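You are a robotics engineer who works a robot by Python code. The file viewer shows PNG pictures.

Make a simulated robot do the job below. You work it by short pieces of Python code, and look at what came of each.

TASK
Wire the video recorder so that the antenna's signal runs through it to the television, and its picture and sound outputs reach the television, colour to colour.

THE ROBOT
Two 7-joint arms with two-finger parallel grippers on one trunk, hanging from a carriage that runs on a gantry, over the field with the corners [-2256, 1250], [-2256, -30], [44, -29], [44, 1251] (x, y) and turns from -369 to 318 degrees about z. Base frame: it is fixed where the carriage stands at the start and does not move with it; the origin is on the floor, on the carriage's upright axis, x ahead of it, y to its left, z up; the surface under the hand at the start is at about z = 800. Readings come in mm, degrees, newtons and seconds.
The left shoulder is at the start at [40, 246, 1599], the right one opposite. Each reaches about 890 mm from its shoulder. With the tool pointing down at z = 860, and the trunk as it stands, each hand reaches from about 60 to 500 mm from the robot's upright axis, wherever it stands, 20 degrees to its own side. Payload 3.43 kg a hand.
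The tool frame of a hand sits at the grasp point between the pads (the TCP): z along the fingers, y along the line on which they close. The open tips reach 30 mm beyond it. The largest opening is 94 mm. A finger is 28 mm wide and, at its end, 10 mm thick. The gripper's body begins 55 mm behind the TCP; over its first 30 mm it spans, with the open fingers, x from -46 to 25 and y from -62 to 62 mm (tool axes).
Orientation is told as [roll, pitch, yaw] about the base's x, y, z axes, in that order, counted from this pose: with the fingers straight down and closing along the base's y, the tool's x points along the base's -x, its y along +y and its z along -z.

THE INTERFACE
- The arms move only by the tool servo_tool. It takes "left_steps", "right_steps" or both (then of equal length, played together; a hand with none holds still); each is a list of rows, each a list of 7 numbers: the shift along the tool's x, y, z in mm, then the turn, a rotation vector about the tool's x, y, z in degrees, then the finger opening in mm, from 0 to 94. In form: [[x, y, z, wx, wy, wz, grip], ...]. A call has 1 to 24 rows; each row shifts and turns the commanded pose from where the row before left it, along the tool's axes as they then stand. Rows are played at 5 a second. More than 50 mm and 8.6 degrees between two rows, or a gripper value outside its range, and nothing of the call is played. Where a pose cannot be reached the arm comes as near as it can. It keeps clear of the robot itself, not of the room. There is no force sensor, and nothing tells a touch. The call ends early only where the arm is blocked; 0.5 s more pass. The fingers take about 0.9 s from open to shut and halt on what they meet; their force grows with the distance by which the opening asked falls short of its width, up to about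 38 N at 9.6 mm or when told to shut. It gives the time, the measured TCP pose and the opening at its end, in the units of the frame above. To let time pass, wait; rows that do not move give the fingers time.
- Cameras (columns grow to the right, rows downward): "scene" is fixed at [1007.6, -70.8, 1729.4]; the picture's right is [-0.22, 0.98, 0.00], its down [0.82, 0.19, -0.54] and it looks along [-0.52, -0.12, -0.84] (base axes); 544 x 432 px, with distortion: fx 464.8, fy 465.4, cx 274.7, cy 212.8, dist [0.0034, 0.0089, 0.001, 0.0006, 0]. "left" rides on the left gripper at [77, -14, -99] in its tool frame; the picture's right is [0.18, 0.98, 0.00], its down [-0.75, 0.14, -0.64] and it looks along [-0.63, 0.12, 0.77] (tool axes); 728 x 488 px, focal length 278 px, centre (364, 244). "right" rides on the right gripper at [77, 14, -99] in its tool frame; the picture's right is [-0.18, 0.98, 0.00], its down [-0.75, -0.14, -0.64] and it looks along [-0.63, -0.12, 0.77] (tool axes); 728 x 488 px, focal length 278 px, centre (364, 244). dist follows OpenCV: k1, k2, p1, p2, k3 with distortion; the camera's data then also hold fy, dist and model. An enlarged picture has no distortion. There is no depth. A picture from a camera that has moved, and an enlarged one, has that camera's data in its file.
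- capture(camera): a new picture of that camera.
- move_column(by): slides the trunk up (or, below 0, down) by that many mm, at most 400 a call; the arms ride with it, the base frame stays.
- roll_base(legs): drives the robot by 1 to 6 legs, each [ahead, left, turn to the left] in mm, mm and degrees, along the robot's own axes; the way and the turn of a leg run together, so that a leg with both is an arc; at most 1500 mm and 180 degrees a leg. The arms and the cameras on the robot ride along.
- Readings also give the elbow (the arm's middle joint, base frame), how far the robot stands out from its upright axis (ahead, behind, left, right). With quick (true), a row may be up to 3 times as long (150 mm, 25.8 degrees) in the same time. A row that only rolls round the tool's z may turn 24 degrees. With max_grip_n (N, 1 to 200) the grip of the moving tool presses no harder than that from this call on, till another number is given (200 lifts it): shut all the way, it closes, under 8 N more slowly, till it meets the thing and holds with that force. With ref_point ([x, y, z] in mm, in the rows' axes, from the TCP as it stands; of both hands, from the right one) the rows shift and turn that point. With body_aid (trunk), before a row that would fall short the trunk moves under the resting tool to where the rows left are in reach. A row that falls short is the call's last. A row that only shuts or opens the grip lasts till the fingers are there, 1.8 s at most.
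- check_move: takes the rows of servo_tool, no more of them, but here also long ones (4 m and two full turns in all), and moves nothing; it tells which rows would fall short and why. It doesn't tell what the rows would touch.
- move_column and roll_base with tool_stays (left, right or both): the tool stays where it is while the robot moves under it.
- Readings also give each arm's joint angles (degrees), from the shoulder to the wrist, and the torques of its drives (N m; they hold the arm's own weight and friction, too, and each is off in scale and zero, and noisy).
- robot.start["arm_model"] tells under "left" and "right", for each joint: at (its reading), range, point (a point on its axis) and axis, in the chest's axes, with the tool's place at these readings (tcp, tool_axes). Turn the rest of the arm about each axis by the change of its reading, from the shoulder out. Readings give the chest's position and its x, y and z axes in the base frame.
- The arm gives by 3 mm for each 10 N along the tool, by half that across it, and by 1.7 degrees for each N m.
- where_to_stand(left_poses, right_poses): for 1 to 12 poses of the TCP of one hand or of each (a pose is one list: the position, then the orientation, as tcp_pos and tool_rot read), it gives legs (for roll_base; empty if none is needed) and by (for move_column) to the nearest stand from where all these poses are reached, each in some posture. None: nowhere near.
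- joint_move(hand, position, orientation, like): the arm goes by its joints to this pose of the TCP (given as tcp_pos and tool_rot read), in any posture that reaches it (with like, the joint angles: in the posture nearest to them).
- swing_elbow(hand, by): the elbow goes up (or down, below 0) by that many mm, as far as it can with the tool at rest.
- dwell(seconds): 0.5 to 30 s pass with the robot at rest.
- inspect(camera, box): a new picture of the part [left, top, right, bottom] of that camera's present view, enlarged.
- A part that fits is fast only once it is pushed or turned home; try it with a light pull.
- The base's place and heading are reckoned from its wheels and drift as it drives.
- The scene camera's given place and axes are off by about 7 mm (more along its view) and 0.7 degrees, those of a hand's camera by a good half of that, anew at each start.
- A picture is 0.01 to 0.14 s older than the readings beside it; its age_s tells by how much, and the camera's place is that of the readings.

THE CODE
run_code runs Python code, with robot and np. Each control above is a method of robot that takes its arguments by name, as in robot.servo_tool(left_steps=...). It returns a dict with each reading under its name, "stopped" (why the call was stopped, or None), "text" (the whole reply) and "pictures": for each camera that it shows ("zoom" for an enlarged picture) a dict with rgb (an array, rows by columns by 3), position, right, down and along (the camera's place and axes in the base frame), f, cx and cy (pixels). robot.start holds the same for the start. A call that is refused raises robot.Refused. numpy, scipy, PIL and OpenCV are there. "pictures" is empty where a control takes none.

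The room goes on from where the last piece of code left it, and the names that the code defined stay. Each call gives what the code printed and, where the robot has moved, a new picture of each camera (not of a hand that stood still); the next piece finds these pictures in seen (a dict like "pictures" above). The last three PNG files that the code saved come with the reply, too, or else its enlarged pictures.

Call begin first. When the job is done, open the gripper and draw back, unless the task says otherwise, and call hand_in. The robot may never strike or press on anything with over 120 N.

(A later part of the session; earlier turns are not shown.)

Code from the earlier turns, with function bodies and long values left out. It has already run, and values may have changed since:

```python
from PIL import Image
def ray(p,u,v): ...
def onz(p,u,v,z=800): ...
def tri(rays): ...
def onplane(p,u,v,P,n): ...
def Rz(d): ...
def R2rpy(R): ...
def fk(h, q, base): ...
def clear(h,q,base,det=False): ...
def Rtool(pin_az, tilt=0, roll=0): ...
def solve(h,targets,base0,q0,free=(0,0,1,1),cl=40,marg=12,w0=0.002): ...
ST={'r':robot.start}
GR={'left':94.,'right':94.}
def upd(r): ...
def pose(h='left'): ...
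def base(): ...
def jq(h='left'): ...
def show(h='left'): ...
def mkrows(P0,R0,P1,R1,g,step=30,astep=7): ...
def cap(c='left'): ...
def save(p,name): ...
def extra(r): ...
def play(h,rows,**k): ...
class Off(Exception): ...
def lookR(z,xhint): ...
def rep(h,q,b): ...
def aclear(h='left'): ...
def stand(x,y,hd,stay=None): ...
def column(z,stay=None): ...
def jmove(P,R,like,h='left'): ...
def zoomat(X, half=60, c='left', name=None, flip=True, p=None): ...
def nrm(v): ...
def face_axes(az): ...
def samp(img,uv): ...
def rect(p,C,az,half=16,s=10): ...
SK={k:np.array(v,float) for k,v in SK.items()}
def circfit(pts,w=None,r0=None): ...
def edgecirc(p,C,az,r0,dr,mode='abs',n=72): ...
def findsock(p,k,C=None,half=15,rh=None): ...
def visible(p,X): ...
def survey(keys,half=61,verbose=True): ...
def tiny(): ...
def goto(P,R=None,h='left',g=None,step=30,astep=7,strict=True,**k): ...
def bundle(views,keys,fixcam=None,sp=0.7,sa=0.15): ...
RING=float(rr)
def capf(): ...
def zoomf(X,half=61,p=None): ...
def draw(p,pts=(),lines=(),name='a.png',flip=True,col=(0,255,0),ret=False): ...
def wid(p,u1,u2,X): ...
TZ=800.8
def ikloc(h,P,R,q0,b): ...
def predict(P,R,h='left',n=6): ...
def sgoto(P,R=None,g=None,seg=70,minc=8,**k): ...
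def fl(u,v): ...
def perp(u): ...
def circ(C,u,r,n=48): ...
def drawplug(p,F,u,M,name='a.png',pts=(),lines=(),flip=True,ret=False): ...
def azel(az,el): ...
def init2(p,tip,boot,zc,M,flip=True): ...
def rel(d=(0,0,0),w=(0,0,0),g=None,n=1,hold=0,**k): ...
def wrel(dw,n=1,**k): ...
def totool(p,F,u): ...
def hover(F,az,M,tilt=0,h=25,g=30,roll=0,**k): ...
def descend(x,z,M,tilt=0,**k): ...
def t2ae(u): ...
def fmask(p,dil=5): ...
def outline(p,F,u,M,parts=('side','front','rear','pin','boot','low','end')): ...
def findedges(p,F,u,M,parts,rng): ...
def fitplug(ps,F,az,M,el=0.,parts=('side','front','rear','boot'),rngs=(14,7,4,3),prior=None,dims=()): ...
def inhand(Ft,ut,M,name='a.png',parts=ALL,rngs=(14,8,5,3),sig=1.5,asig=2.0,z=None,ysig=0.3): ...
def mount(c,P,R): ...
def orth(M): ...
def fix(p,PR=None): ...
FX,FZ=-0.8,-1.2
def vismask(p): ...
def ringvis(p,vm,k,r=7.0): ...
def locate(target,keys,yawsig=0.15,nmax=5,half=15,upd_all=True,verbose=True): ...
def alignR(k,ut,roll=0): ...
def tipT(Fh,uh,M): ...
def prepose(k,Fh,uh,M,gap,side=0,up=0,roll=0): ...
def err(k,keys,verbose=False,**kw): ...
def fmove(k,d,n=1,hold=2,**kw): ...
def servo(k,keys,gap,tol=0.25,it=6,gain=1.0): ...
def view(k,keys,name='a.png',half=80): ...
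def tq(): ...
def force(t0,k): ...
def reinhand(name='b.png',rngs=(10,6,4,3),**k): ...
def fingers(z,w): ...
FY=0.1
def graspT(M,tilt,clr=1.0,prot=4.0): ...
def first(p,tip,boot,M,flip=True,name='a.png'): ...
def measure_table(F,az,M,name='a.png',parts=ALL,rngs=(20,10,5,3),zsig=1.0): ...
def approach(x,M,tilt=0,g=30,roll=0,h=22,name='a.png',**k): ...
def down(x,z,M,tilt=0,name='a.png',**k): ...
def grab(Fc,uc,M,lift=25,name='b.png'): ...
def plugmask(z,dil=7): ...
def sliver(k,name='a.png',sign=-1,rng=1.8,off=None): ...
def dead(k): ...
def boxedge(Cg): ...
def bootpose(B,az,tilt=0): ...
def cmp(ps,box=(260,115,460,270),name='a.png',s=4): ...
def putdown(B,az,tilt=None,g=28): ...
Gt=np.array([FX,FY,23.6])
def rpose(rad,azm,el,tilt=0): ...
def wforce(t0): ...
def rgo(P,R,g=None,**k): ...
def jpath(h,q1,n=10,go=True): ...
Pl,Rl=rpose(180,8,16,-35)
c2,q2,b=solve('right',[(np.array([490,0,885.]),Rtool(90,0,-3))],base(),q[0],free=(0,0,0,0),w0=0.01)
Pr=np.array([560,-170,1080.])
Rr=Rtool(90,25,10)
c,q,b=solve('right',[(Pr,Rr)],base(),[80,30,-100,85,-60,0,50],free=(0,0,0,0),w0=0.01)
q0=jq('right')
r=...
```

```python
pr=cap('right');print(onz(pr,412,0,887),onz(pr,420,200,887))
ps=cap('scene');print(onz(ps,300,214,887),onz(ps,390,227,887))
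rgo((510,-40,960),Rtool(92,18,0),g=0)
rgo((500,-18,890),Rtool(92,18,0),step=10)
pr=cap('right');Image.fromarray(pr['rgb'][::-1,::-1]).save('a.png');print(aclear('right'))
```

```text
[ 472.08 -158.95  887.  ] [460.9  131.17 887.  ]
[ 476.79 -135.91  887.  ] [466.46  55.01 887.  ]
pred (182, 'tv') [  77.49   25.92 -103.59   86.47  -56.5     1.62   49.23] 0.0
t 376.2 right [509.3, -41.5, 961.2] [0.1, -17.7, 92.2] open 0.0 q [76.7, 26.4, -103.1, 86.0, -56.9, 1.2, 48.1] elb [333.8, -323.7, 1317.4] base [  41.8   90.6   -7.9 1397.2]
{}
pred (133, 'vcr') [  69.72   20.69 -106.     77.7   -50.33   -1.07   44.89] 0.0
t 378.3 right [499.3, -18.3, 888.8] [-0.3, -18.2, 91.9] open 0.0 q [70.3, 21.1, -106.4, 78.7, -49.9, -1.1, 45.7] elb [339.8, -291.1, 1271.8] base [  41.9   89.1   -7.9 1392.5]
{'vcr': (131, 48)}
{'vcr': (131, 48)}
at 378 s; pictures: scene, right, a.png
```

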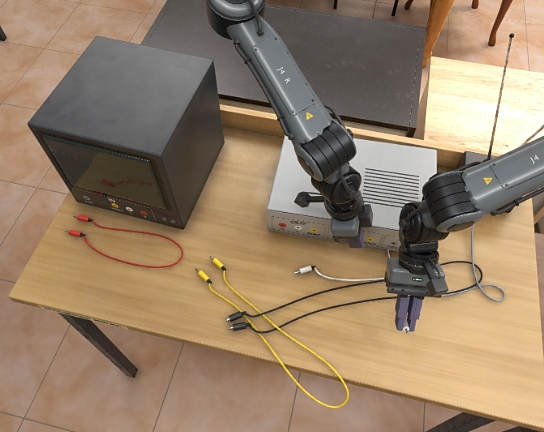

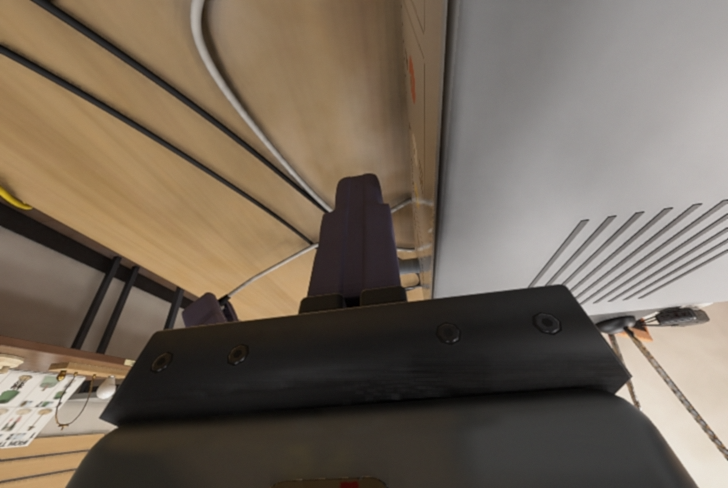

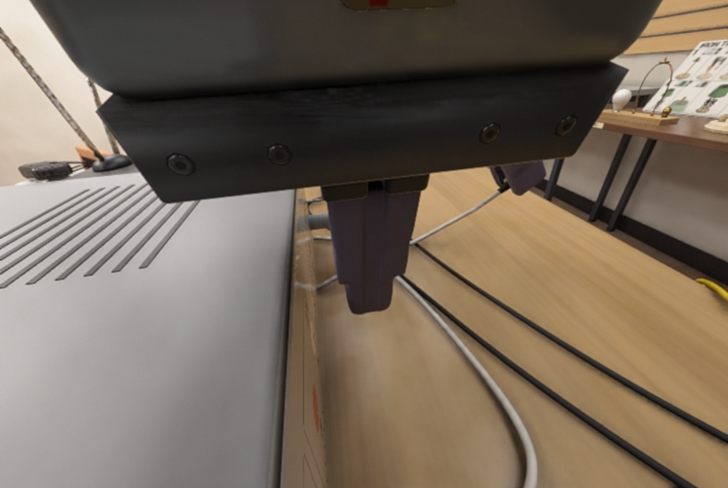

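```python
def hforce(h,t0,pt=(0,0,20)):
    P,R,pts,axs=fk(h,jq(h),base());J=np.cross(axs,(P+R@np.array(pt)-pts))/1000
    return np.linalg.lstsq(J,np.array(ST['r'][h+'_joint torques'])-t0,rcond=None)[0]
def both(dl=(0,0,0),dr=(0,0,0),n=2,hold=2):
    L=[[float(v)/n for v in pose('left')[1].T@np.array(dl,float)]+[0,0,0,GR['left']]]*n+[[0,0,0,0,0,0,GR['left']]]*hold
    Rr=[[float(v)/n for v in pose('right')[1].T@np.array(dr,float)]+[0,0,0,GR['right']]]*n+[[0,0,0,0,0,0,GR['right']]]*hold
    r=upd(robot.servo_tool(left_steps=L,right_steps=Rr));CM[0]+=dl;CM[1]+=dr
    ex=' / '.join(x for x in extra(r).split(' / ') if 'joints allow' not in x)
    fl_,fr_=hforce('left',TL0),hforce('right',TR0)
    print('L cmd',CM[0].round(0),'is',(pose('left')[0]-PL0).round(1),'F',fl_.round(1),'| R cmd',CM[1].round(0),'is',(pose('right')[0]-PR0).round(1),'F',fr_.round(1),ex);return fl_,fr_
TL0=np.array(ST['r']['left_joint torques']);TR0=np.array(ST['r']['right_joint torques']);PL0=pose('left')[0];PR0=pose('right')[0];CM=np.zeros((2,3))
both(dr=(-15,0,0))
for i in range(4):
    a,b=both(dr=(-4,0,0))
    if b[0]<-5: break
dp=azel(8,12)
for i in range(7):
    a,b=both(dl=dp*6)
    if np.linalg.norm(a)>12: break
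pr=cap('right');Image.fromarray(pr['rgb'][::-1,::-1]).save('a.png');cmp(cap('scene'),name='b.png')
```

```text
L cmd [0. 0. 0.] is [0.2 0.3 0.1] F [ 0.6 -0.6 -0.3] | R cmd [-15.   0.   0.] is [-14.8  -0.5  -0.6] F [ 0.8  1.3 -1.9] 
L cmd [0. 0. 0.] is [0.2 0.  0.4] F [-0.8  0.8  1.4] | R cmd [-19.   0.   0.] is [-16.    1.5   0.6] F [-1.9  0.4 -2.4] 
L cmd [0. 0. 0.] is [ 0.8  0.2 -0.8] F [ 2.1 -1.7 -2.8] | R cmd [-23.   0.   0.] is [-16.6   0.7   1.8] F [-6.4  0.1 -3.9] 
L cmd [6. 1. 1.] is [ 5.5  1.8 -0.1] F [-0.1  0.3  1.1] | R cmd [-23.   0.   0.] is [-16.6   0.7   1.7] F [-6.4 -0.1 -3.5] 
L cmd [12.  2.  2.] is [11.4  1.6  3.7] F [ 0.7 -0.2 -0.1] | R cmd [-23.   0.   0.] is [-16.6   0.7   1.7] F [-6.4 -0.1 -3.7] 
L cmd [17.  2.  4.] is [16.2  2.5  3.8] F [0.6 0.2 1.1] | R cmd [-23.   0.   0.] is [-16.6   0.7   1.7] F [-7.  -0.1 -2.7] 
L cmd [23.  3.  5.] is [23.4  4.4  4.8] F [3.9 0.5 1.2] | R cmd [-23.   0.   0.] is [-16.6   0.7   1.7] F [-7.3 -0.2 -3.6] 
L cmd [29.  4.  6.] is [25.3  2.6  3.6] F [9.6 1.  2.5] | R cmd [-23.   0.   0.] is [-16.6   0.6   1.7] F [-9.4 -0.7 -2.6] 
L cmd [35.  5.  7.] is [27.5  2.7  4.5] F [15.4  1.4  3.1] | R cmd [-23.   0.   0.] is [-16.7   0.6   1.7] F [-10.3  -0.8  -4. ]
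at 388 s; pictures: scene, right, left, a.png, b.png
```

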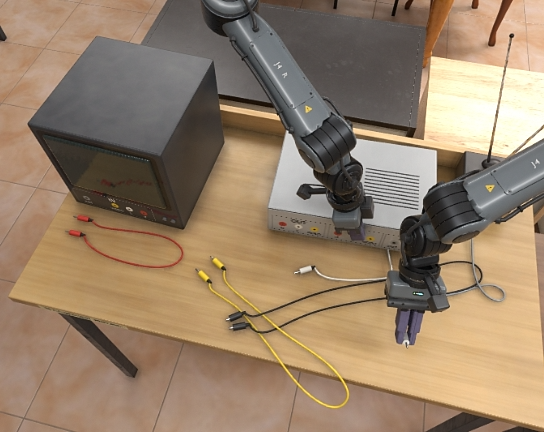

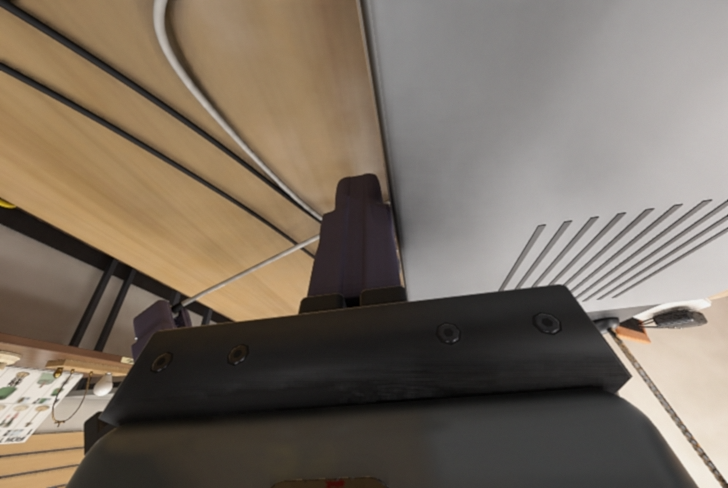

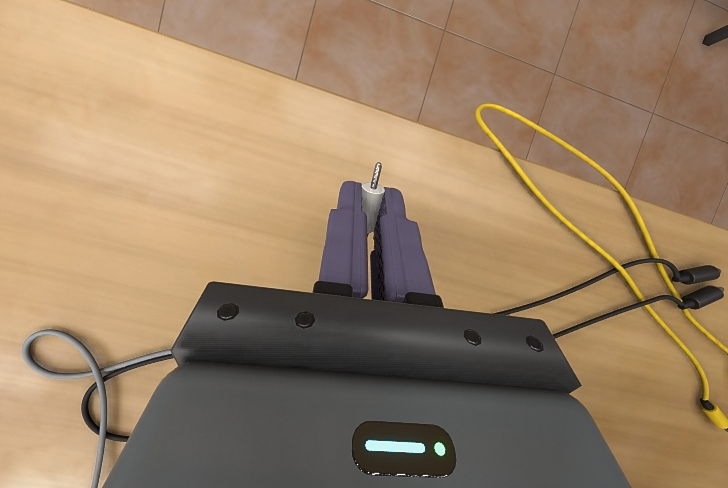

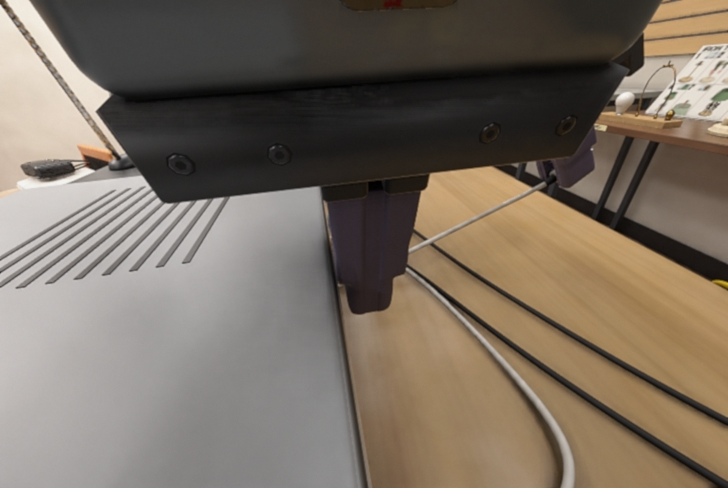

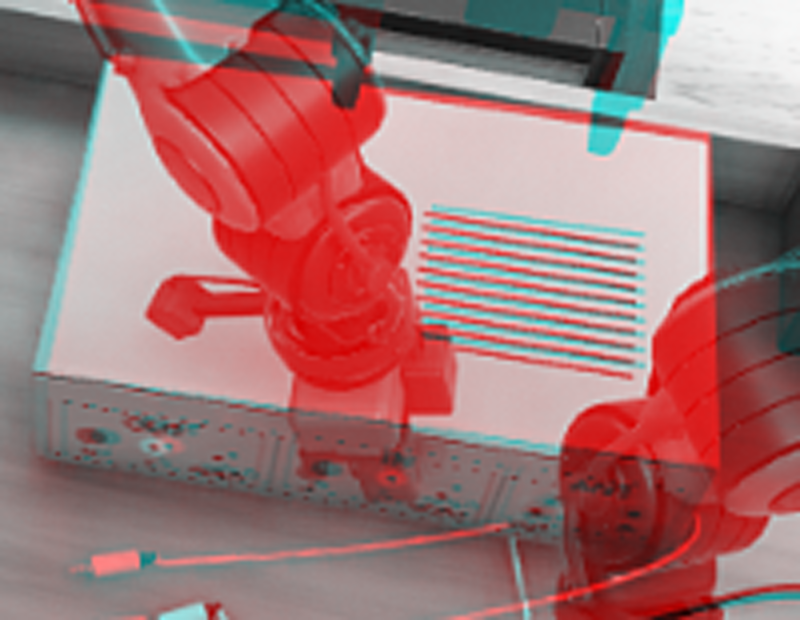

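```python
both(dl=-dp*14);both(dr=(14,0,0))
P,R=pose('right');goto(P+[4,3,-3],Rtool(92,18,13),h='right',step=8,astep=4);play('right',[[0,0,0,0,0,0,0]]*2);show('right')
TR0=np.array(ST['r']['right_joint torques']);PR0=pose('right')[0];CM[1]=0
both(dr=(-8,0,0))
for i in range(6):
    a,b=both(dr=(-4,0,0))
    if b[0]<-8: break
for i in range(4):
    a,b=both(dl=dp*5,dr=(-2,0,0))
    if np.linalg.norm(a)>12: break
for i in range(4):
    a,b=both(dr=(-1.5,0,3.5))
pr=cap('right');Image.fromarray(pr['rgb'][::-1,::-1]).save('a.png');cmp(cap('scene'),name='b.png')
```

```text
L cmd [21.  3.  5.] is [20.4  3.9  5.1] F [ 2.   0.1 -0.1] | R cmd [-23.   0.   0.] is [-16.6   0.7   1.6] F [-7.3 -0.5 -2.3] 
L cmd [21.  3.  5.] is [20.6  3.1  5.2] F [ 2.7 -1.   0.2] | R cmd [-9.  0.  0.] is [-7.6  1.8  1.8] F [ 0.4  0.2 -0.8] 
t 392.7 right [495.2, -12.4, 884.9] [13.9, -17.5, 87.8] open 0.0 q [70.2, 12.3, -107.4, 62.9, -59.6, 14.3, 44.0] elb [355.2, -245.2, 1273.8] base [  42.5   89.8   -7.9 1396.1]
L cmd [21.  3.  5.] is [20.4  3.3  5. ] F [ 3.6 -1.1 -1.5] | R cmd [-8.  0.  0.] is [-8.  -2.   0.5] F [-0.3 -0.  -0.3] 
L cmd [21.  3.  5.] is [20.9  3.3  5.3] F [ 3.9 -0.8 -1.3] | R cmd [-12.   0.   0.] is [-10.   -0.3   0.4] F [-3.5 -0.8  0.1] 
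L cmd [21.  3.  5.] is [21.8  2.5  6. ] F [ 4.6 -0.5 -0.5] | R cmd [-16.   0.   0.] is [-10.5  -0.7   2.3] F [-8.9  0.2 -2.7] 
L cmd [26.  4.  6.] is [25.3  2.2  4. ] F [8.2 1.  1.8] | R cmd [-18.   0.   0.] is [-11.   -0.7   2.7] F [-12.8  -0.1  -1.5] 
L cmd [31.  4.  7.] is [26.8  2.4  3.8] F [15.4  0.3  1. ] | R cmd [-20.   0.   0.] is [-11.1  -1.5   2.7] F [-17.5  -1.1   1. ] 
L cmd [31.  4.  7.] is [28.1  3.5  5.4] F [13.7 -0.   0.4] | R cmd [-22.   0.   4.] is [-12.8  -1.1   5.2] F [-17.3  -1.1   5. ] 
L cmd [31.  4.  7.] is [30.7  2.5  4.6] F [11.7 -0.3 -0. ] | R cmd [-23.   0.   7.] is [-14.2  -1.    9.8] F [-13.3  -0.1   0.1] 
L cmd [31.  4.  7.] is [30.7  2.8  4.8] F [10.1  0.2  1.2] | R cmd [-24.   0.  10.] is [-15.7  -1.2   9.7] F [-16.1  -0.9   8.9] 
L cmd [31.  4.  7.] is [30.5  3.6  5.6] F [10.7 -0.2 -0.4] | R cmd [-26.   0.  14.] is [-17.4  -1.4  12.6] F [-17.2  -0.8  10.8]
at 402 s; pictures: scene, right, a.png, b.png
```

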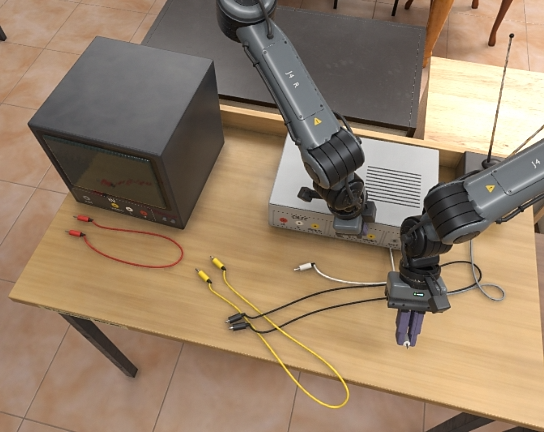

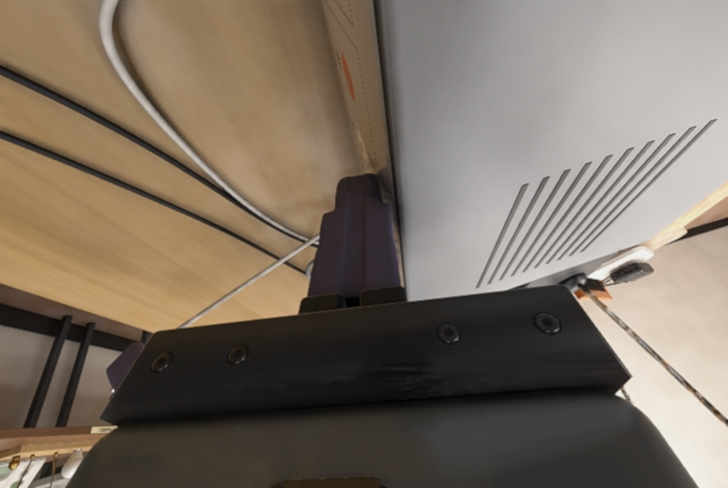

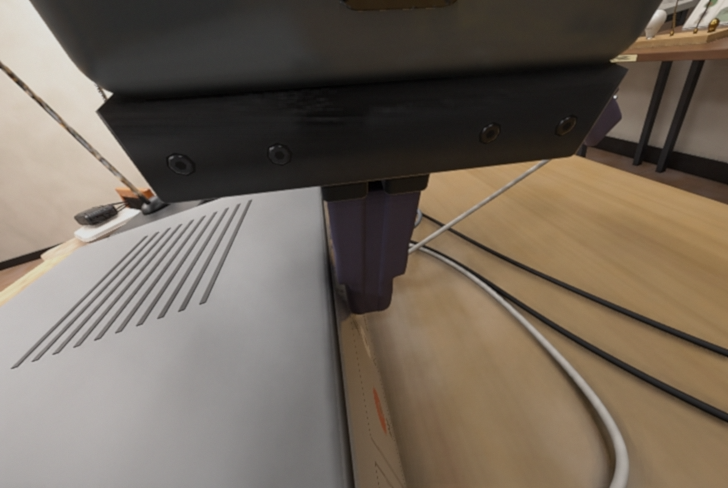

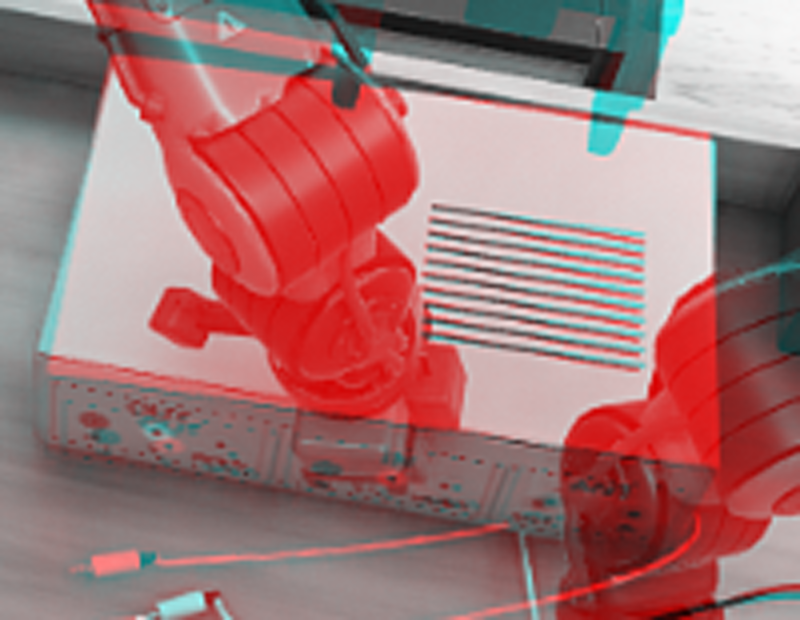

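```python
zs=zoomat((385,245),46,c='scene');save(zs,'a.png')
zs=zoomat((300,225),46,c='scene');save(zs,'b.png')
z=robot.inspect(camera='right',box=[280,150,460,271])['pictures']['zoom'];Image.fromarray(z['rgb'][::-1,::-1]).save('c.png')
```

```text
at 402 s; pictures: a.png, b.png, c.png
```

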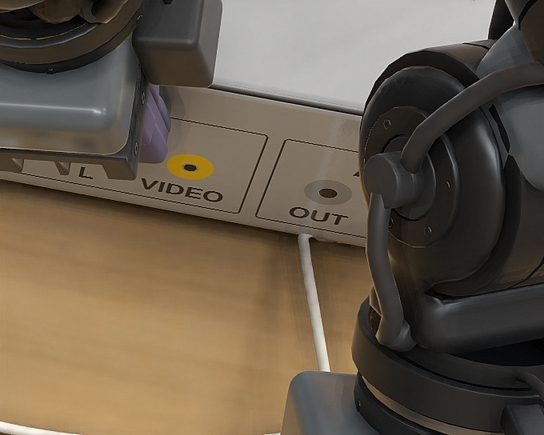

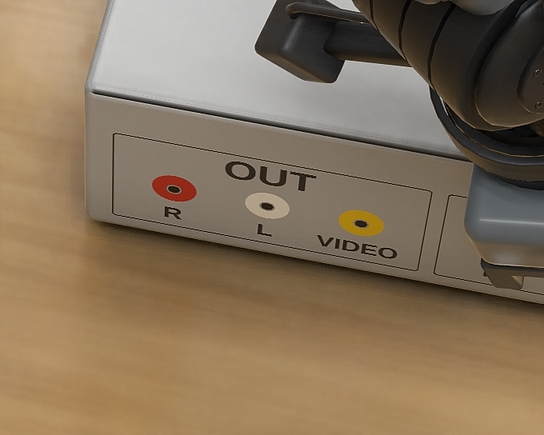

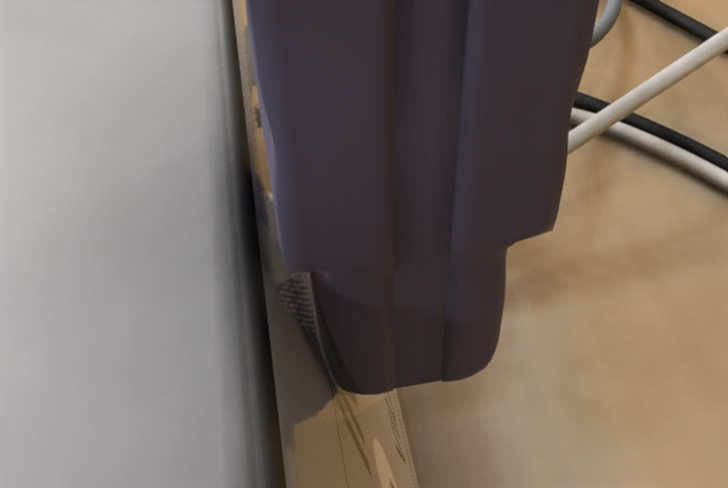

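```python
for i in range(6):
    a,b=both(dl=dp*5,dr=(-1.0,0,0.5))
    if np.linalg.norm(a)>19: break
zs=zoomat((385,245),46,c='scene');save(zs,'a.png');cmp(cap('scene'),name='b.png')
```

```text
L cmd [36.  5.  8.] is [31.9  3.1  5.2] F [14.2  0.6  1. ] | R cmd [-27.   0.  14.] is [-17.1  -2.2  14.7] F [-20.2  -2.5  11.9] 
L cmd [41.  6.  9.] is [33.8  2.8  5.3] F [17.2  1.4  3.1] | R cmd [-28.   0.  15.] is [-17.7  -1.6  16.5] F [-22.6  -2.1  10.2] 
L cmd [46.  6. 10.] is [35.6  3.6  6.7] F [24.5  1.4  2.1] | R cmd [-29.   0.  16.] is [-18.   -2.3  15.7] F [-25.3  -0.5   9.1]
at 406 s; pictures: scene, right, left, a.png, b.png
```

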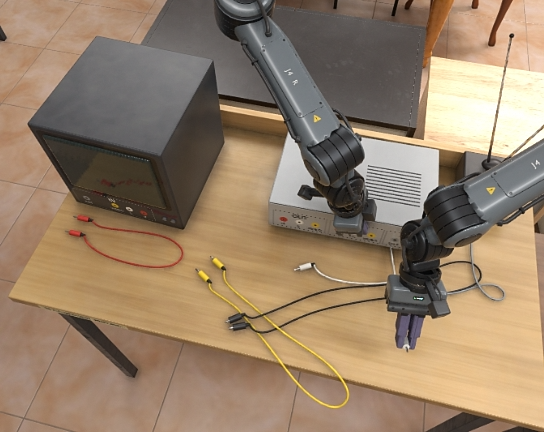

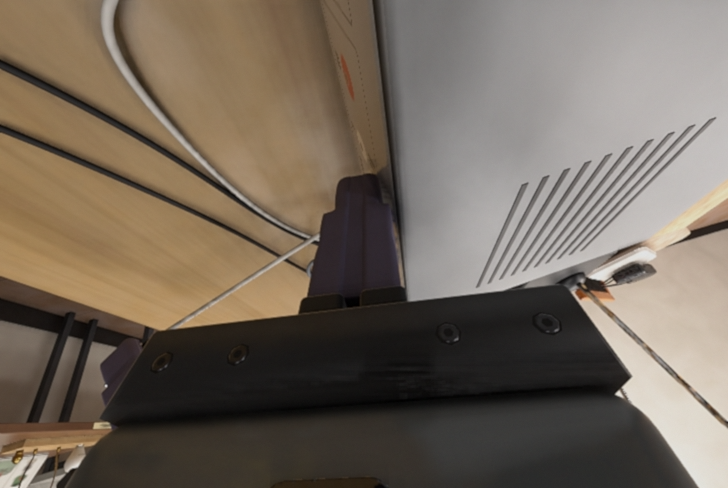

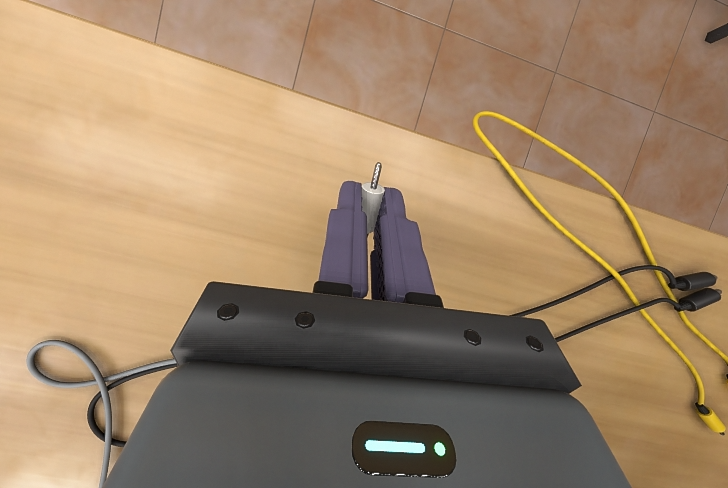

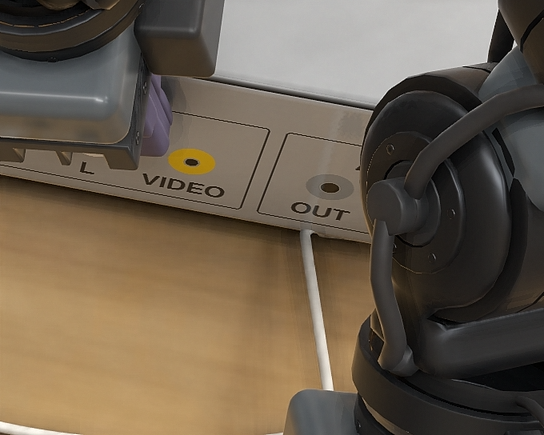

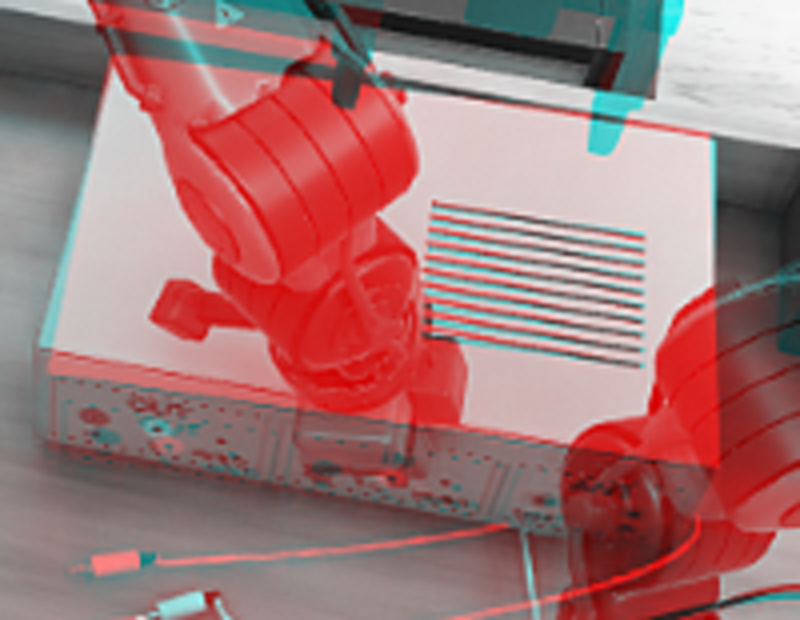

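```python
both(dl=-dp*6,dr=(1,0,-5))
both(dr=(1,0,-5));both(dr=(1,0,-5));both(dr=(0,0,-2))
both(dl=-dp*10,dr=(4,0,0));both(dl=-dp*14,dr=(6,0,0))
# lay the white plug down in front
P,R=pose();Rl=Rtool(188,0);goto(np.array([635,95,TZ+6+14])-Rl@Gt+[0,0,0],Rl,step=10,astep=5);rel(hold=1);show()
p=capf();wrel((0,0,TZ+7.5-(p['P']+p['R']@Gt)[2]),n=2,hold=2);rel(g=30,hold=4);wrel((0,0,50),n=3);show();tiny()
```

```text
L cmd [40.  6.  9.] is [33.3  1.1  6.2] F [20.   0.1  0.5] | R cmd [-28.   0.  10.] is [-16.8  -1.5  11.7] F [-23.8   0.6   8.2] 
L cmd [40.  6.  9.] is [33.1  1.2  6. ] F [16.7  1.8  4. ] | R cmd [-27.   0.   6.] is [-15.3  -1.7   9.5] F [-20.4   0.5  -2.9] 
L cmd [40.  6.  9.] is [33.2  0.9  5.9] F [17.6  1.2  3.1] | R cmd [-26.   0.   0.] is [-15.2  -0.6   8. ] F [-16.    1.4 -15.3] 
L cmd [40.  6.  9.] is [33.1  0.9  6. ] F [18.   1.1  2.8] | R cmd [-26.   0.  -2.] is [-14.9  -2.4   8. ] F [-15.6   1.1 -16.4] 
L cmd [30.  4.  6.] is [28.9  2.3  4. ] F [ 7.3 -0.1 -0.1] | R cmd [-22.   0.  -2.] is [-15.4  -0.3   3.1] F [ -8.1   1.2 -10.4] 
L cmd [16.  2.  4.] is [18.   1.4  1.2] F [ 2.9 -1.4 -2.5] | R cmd [-16.   0.  -2.] is [-14.2  -0.7   0. ] F [-3.2  0.4 -2. ] 
t 415.6 left [633.4, 96.4, 845.2] [0.0, 0.2, -171.9] open 10.6 q [65.6, -12.1, -129.6, 14.3, -55.6, 23.3, -31.9] elb [386.6, 195.6, 1239.4] base [  43.    91.3   -7.9 1394.2]
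t 419.5 left [633.3, 95.9, 883.4] [-0.1, 0.1, -171.8] open 29.8 q [75.1, -2.9, -125.4, 37.6, -56.0, 16.1, -24.0] elb [427.8, 242.2, 1290.0] base [  42.2   90.4   -7.9 1395.4]
at 420 s; pictures: scene, right, left, t.png
```

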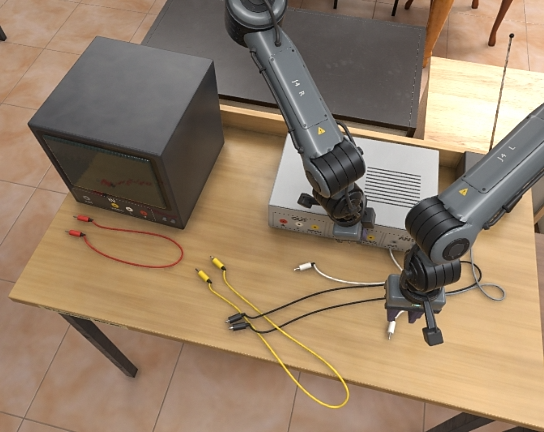

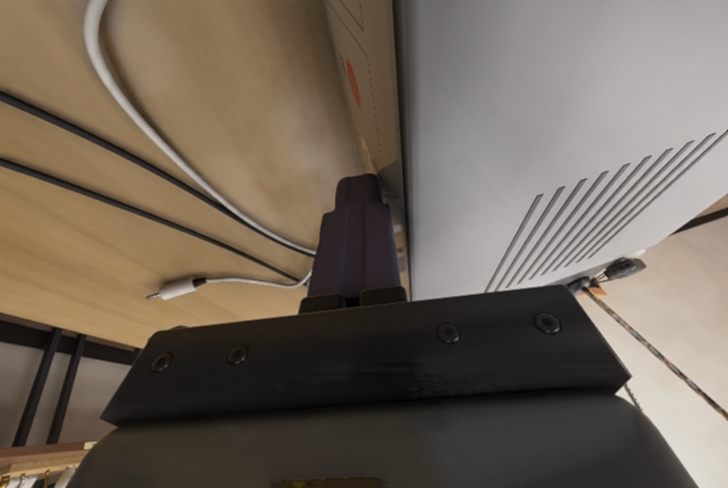

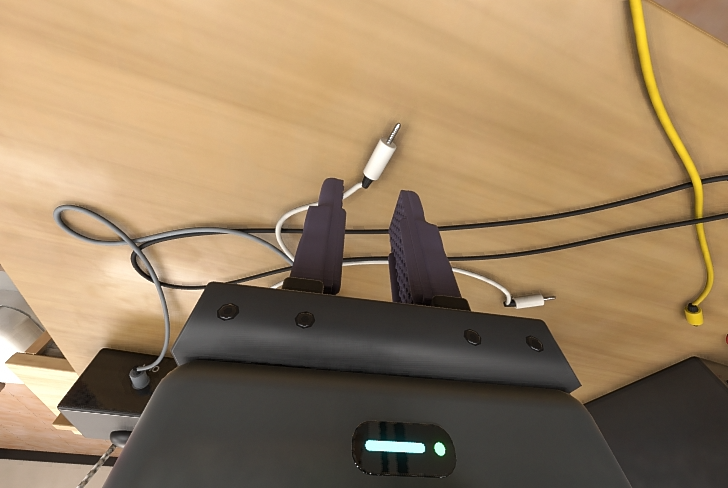

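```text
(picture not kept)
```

```python
sgoto((580,200,930),Rtool(215,15),g=94)
sgoto((510,240,865),Rtool(232,40));show();print(aclear())
z=zoomf((440,140,810),100);draw(z,name='a.png')
TL0=np.array(ST['r']['left_joint torques']);PL0=pose()[0];CM[0]=0
for i in range(10):
    a,b=both(dr=(-5,0,0))
    if b[0]<-19: break
cmp(cap('scene'),name='b.png')
z=zoomf((430,140,810),100);draw(z,name='c.png')
```

```text
t 424.1 left [508.3, 238.9, 864.4] [0.1, -40.1, -127.5] open 93.9 q [62.2, 35.2, -102.1, 61.3, -57.0, 33.2, -3.9] elb [390.5, 462.0, 1253.6] base [  42.2   90.2   -7.9 1395.5]
{'rods': (55, 250), 'table': (152, 64)}
L cmd [0. 0. 0.] is [ 1.5 -0.4 -0.8] F [-0.6 -0.2 -0.3] | R cmd [-21.   0.  -2.] is [-14.5  -1.1   0. ] F [-8.2  1.4 -0.5] 
L cmd [0. 0. 0.] is [ 1.   1.  -0.3] F [ 0.1 -0.6 -0.7] | R cmd [-26.   0.  -2.] is [-15.6  -0.6   0.3] F [-17.1  -1.3   4.7] 
L cmd [0. 0. 0.] is [ 2.2 -1.2 -1.3] F [ 0.1 -0.2 -0.1] | R cmd [-31.   0.  -2.] is [-18.   -0.1   0.3] F [-19.3  -0.6   5.2]
at 428 s; pictures: scene, right, left, a.png, b.png, c.png
```

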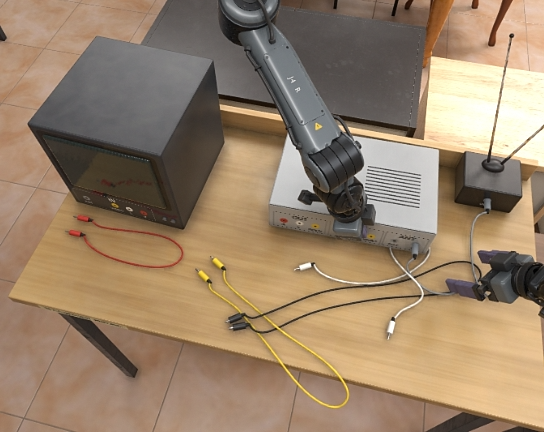

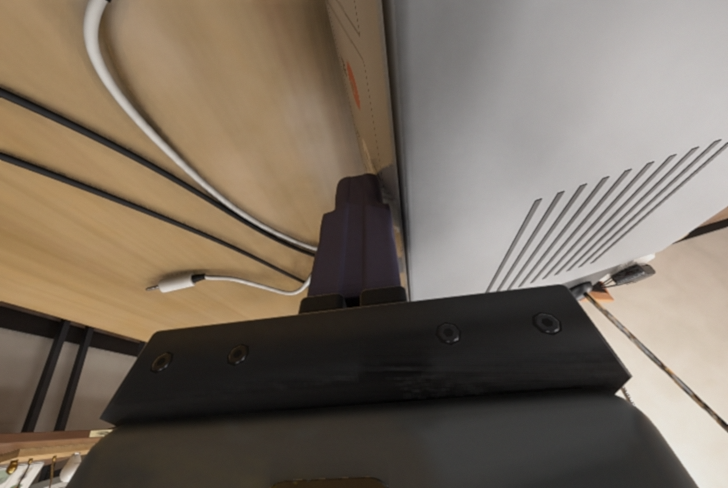

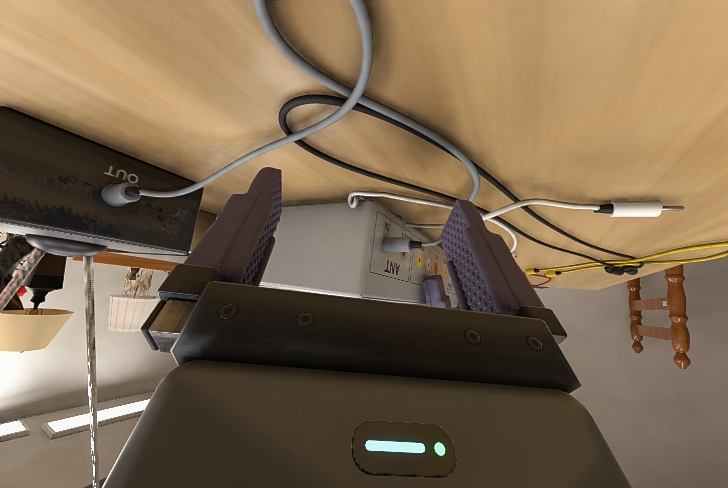

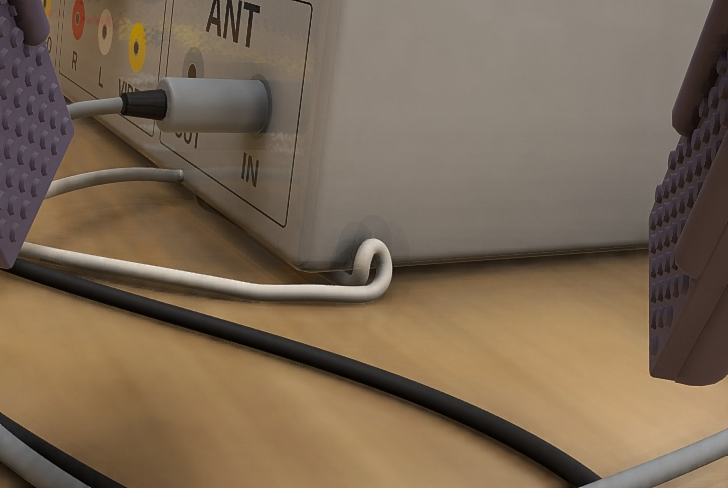

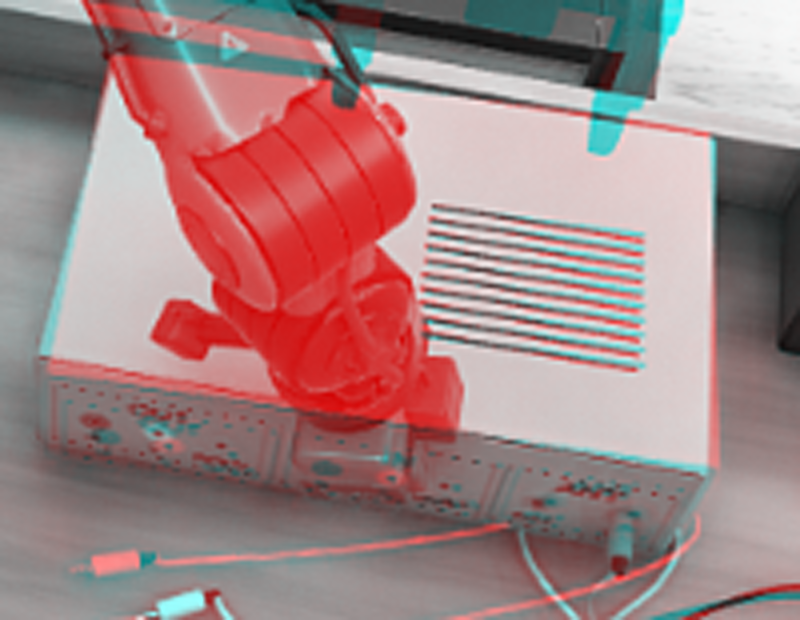

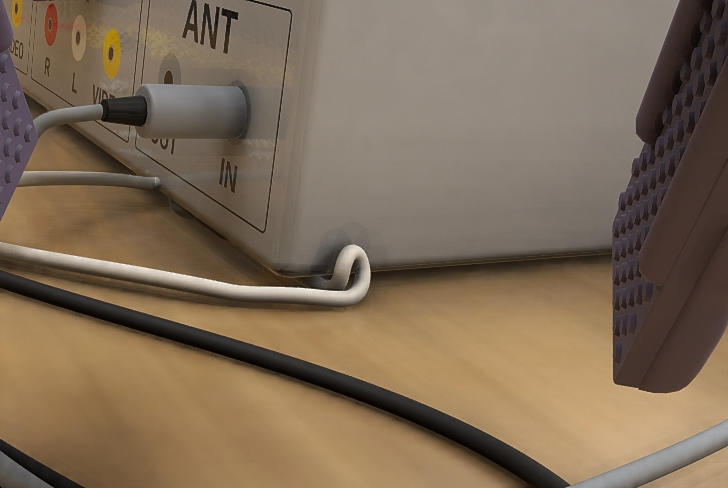

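```python
ZL=z
both(dr=(5,0,0))
sgoto((540,170,920),Rtool(200,15),g=50)
sgoto((520,95,875),Rtool(183,10));rel(hold=2);show();print(aclear())
z=zoomf((462,85,820),61);draw(z,name='a.png');ZE=z
```

```text
L cmd [0. 0. 0.] is [ 0.4 -0.5 -2.4] F [-0.  -0.9 -0.9] | R cmd [-26.   0.  -2.] is [-17.6  -0.1  -0.1] F [-13.5   0.8   2. ] 
t 434.7 left [522.8, 93.7, 874.6] [0.0, -9.6, -176.8] open 49.9 q [75.1, 7.5, -117.4, 63.8, -60.8, 8.1, -19.5] elb [437.8, 301.2, 1296.0] base [  43.3   90.9   -7.9 1394.4]
{'vcr': (147, 61)}
at 435 s; pictures: scene, left, a.png
```

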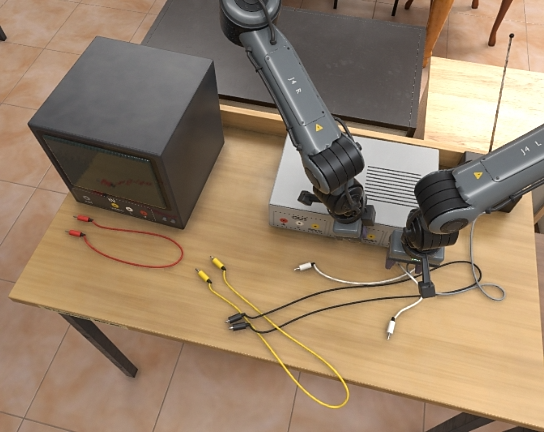

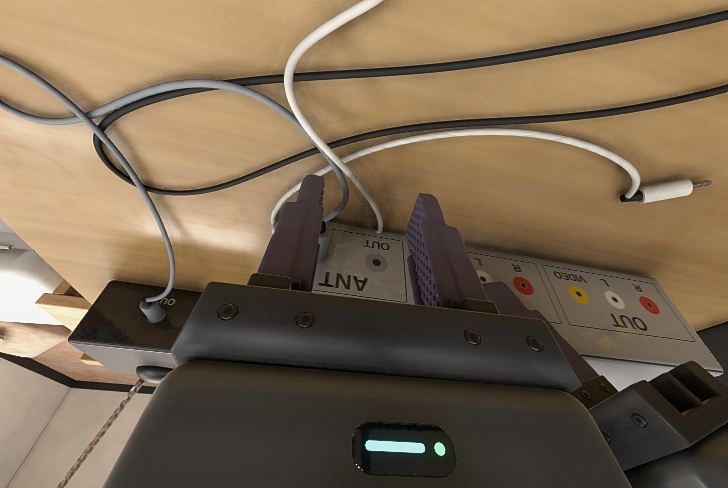

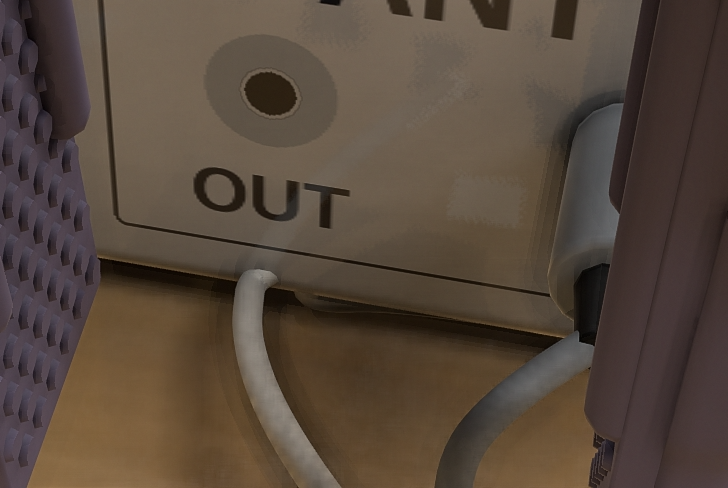

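```python
SK0={k:v.copy() for k,v in SK.items()}
d=findsock(ZE,'vAO',C=onplane(ZE,*fl(271,92),(460,80,840),(1,0.05,0)),half=5);o=ZE['position'];AO=o+(d['C']-o)*RING/d['rr'];print(AO,d['qr'])
n=Rz(3)@np.array([1.,0,0]);E=onplane(ZE,*fl(260,279),AO,n);print('entry',E,'edge',onplane(ZE,*fl(200,276),AO,n))
for uv in((250,310),(262,370),(290,440),(320,485)): print(tri([ray(ZE,*fl(*uv))]+[(np.array([0,0,E[2]]),np.array([1.,0,0]))][:0]+[ray(ZE,*fl(*uv))])[0] if 0 else onz(ZE,*fl(*uv),E[2]))
print(tri([ray(ZE,*fl(260,279)),ray(ZL,*fl(157,182))]))
Rp=Rtool(183,8);Ct=np.array([-14+FX,FY,30+FZ])
goto(E+n*7+[0,1,22]-Rp@Ct,Rp,g=0,step=10);rel(hold=3);show();print(aclear())
z=zoomf(E,80);draw(z,pts=[E],lines=fingers(z,0),name='a.png')
```

```text
[459.25  71.67 839.54] 0.6527777777777778
entry [459.33  70.16 807.58] edge [459.78  61.63 806.41]
[465.58  70.56 807.58]
[475.9   75.2  807.58]
[486.53  81.87 807.58]
[492.53  87.28 807.58]
(array([461.02,  70.54, 808.66]), [0.41, 0.41])
t 436.9 left [483.1, 72.3, 857.6] [-0.2, -8.3, -177.2] open 0.0 q [73.2, 6.0, -118.4, 69.0, -58.5, 2.6, -13.8] elb [434.0, 294.1, 1279.7] base [  43.3   90.9   -7.9 1394. ]
{'vcr': (112, 30)}
at 437 s; pictures: scene, left, a.png
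```

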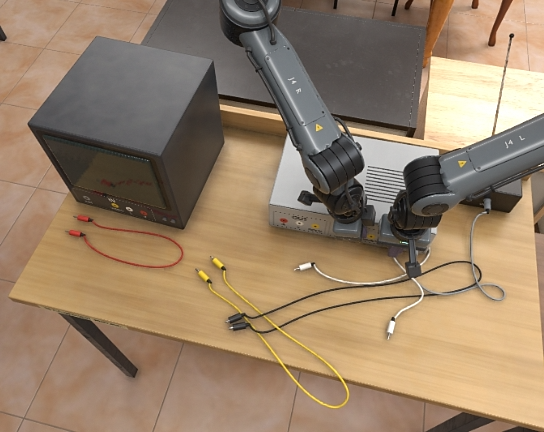

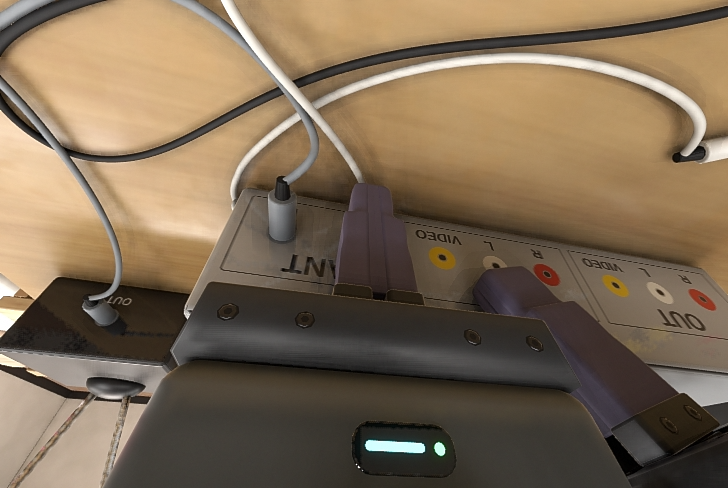

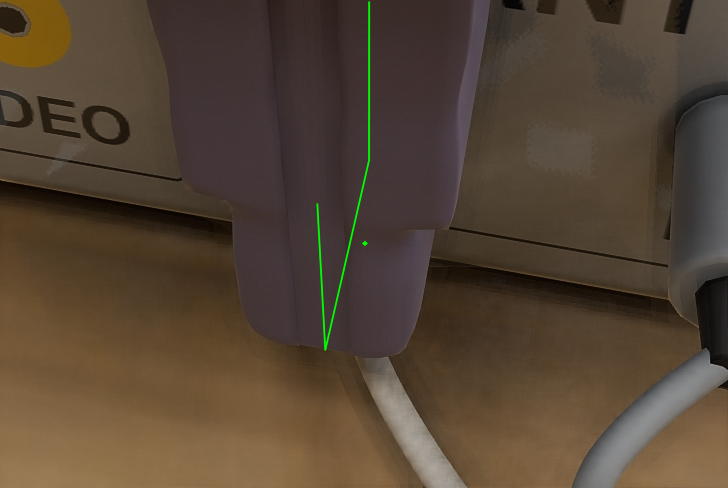

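```python
E=np.array([460.3,70.4,808.]);Rp=Rtool(183,6.5)
goto(E+n*2.5+[0,-2,9]-Rp@Ct,Rp,step=5);rel(hold=2)
def corner():
    p=capf();return p['P']+p['R']@Ct
c=corner();print(c-E);wrel(E+n*1.8+[0,-2,6]-c,hold=2);print(corner()-E)
TL0=np.array(ST['r']['left_joint torques'])
for i in range(9):
    wrel((0,0,-2),hold=2);f=hforce('left',TL0);c=corner();print(c-E,f.round(1))
    if f[2]<-16 or c[2]<803.6: break
wrel((3,0,25),n=3,hold=1)
sgoto((520,95,875),Rtool(183,10),g=50);rel(hold=2)
z=zoomf((462,85,820),61);draw(z,name='a.png')
```

```text
[ 3.79 -0.82  8.45]
[ 1.5  -3.04  5.67]
[ 2.28 -3.32  3.1 ] [ 0.2 -0.5 -0.8]
[ 0.92 -3.12  1.76] [ 0.5 -1.4 -4.4]
[ 1.04 -3.18  1.53] [ 1.1 -2.6 -5.8]
[ 2.02 -2.29  1.45] [  3.   -2.5 -10.9]
[ 1.87 -2.19  1.13] [  2.7  -2.7 -15.7]
[ 1.4  -3.18  0.93] [  3.6  -4.5 -19.8]
at 446 s; pictures: scene, left, a.png
```

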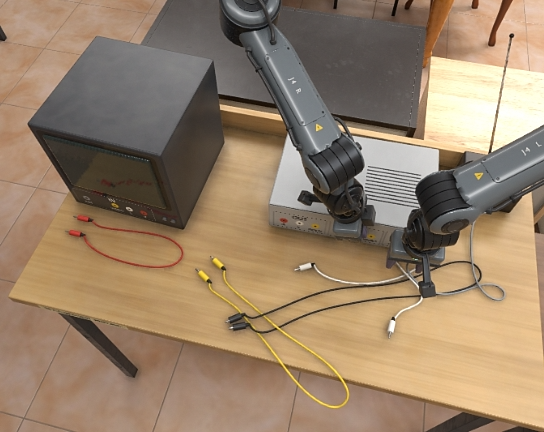

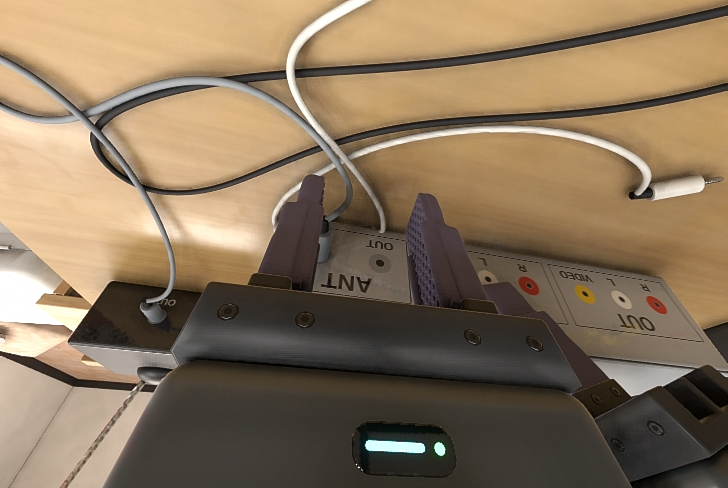

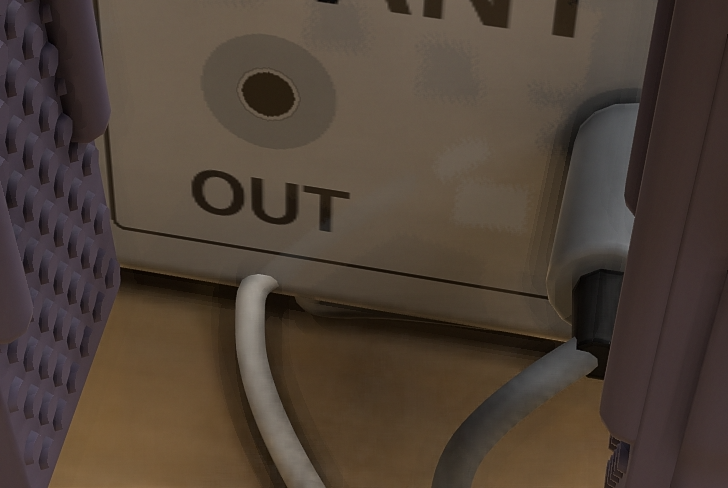

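```python
sgoto((570,150,900),Rtool(200,25),g=94)
sgoto((545,165,850),Rtool(215,48));rel(hold=2);show();print(aclear())
z=zoomf((458,95,812),61);draw(z,name='a.png')
TL0=np.array(ST['r']['left_joint torques']);PL0=pose()[0];CM[0]=0
def rstep(dr):
    Rr=[[float(v)/2 for v in pose('right')[1].T@np.array(dr,float)]+[0,0,0,GR['right']]]*2+[[0,0,0,0,0,0,GR['right']]]*2
    r=upd(robot.servo_tool(right_steps=Rr));CM[1]+=dr;f=hforce('right',TR0)
    print('R cmd',CM[1].round(0),'is',(pose('right')[0]-PR0).round(1),'F',f.round(1));return f
for i in range(12):
    f=rstep((-4,0,1.2))
    if f[0]<-27: break
cmp(cap('scene'),name='b.png')
z=zoomf((450,95,812),61);draw(z,name='c.png')
```

```text
t 450.5 left [546.7, 165.2, 851.8] [0.1, -48.1, -145.0] open 93.8 q [61.2, 0.6, -145.4, 14.8, -34.8, 83.4, 2.6] elb [396.2, 276.3, 1208.8] base [  43.3   90.9   -7.9 1394.1]
{'rods': (29, 309), 'table': (123, 35)}
R cmd [-30.   0.  -0.] is [-18.4   0.2   0.4] F [-18.8  -0.5   7.2]
R cmd [-34.   0.   1.] is [-23.8   0.7   1. ] F [-18.1  -1.6   7.2]
R cmd [-38.   0.   2.] is [-30.6  -0.3   0.6] F [-14.3  -0.5   9.1]
R cmd [-42.   0.   3.] is [-33.    0.7   1.2] F [-16.5  -1.9  12.4]
R cmd [-46.   0.   4.] is [-38.1   0.7   2.9] F [-15.1  -0.5   9.9]
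R cmd [-50.   0.   6.] is [-42.5  -0.5   4.9] F [-16.2  -1.6  11.6]
R cmd [-54.   0.   7.] is [-44.   -0.6   4.9] F [-18.8  -1.2  13.3]
R cmd [-58.   0.   8.] is [-47.9  -4.7   7.2] F [-21.7   1.   16. ]
R cmd [-62.   0.   9.] is [-48.9  -6.1   7.7] F [-25.4   4.7  17.5]
R cmd [-66.   0.  10.] is [-49.5  -7.8  10.1] F [-26.4   7.8  12.8]
R cmd [-70.   0.  12.] is [-51.5  -7.8  12.6] F [-33.7   9.4  16.1]
at 461 s; pictures: scene, right, left, a.png, b.png, c.png
```

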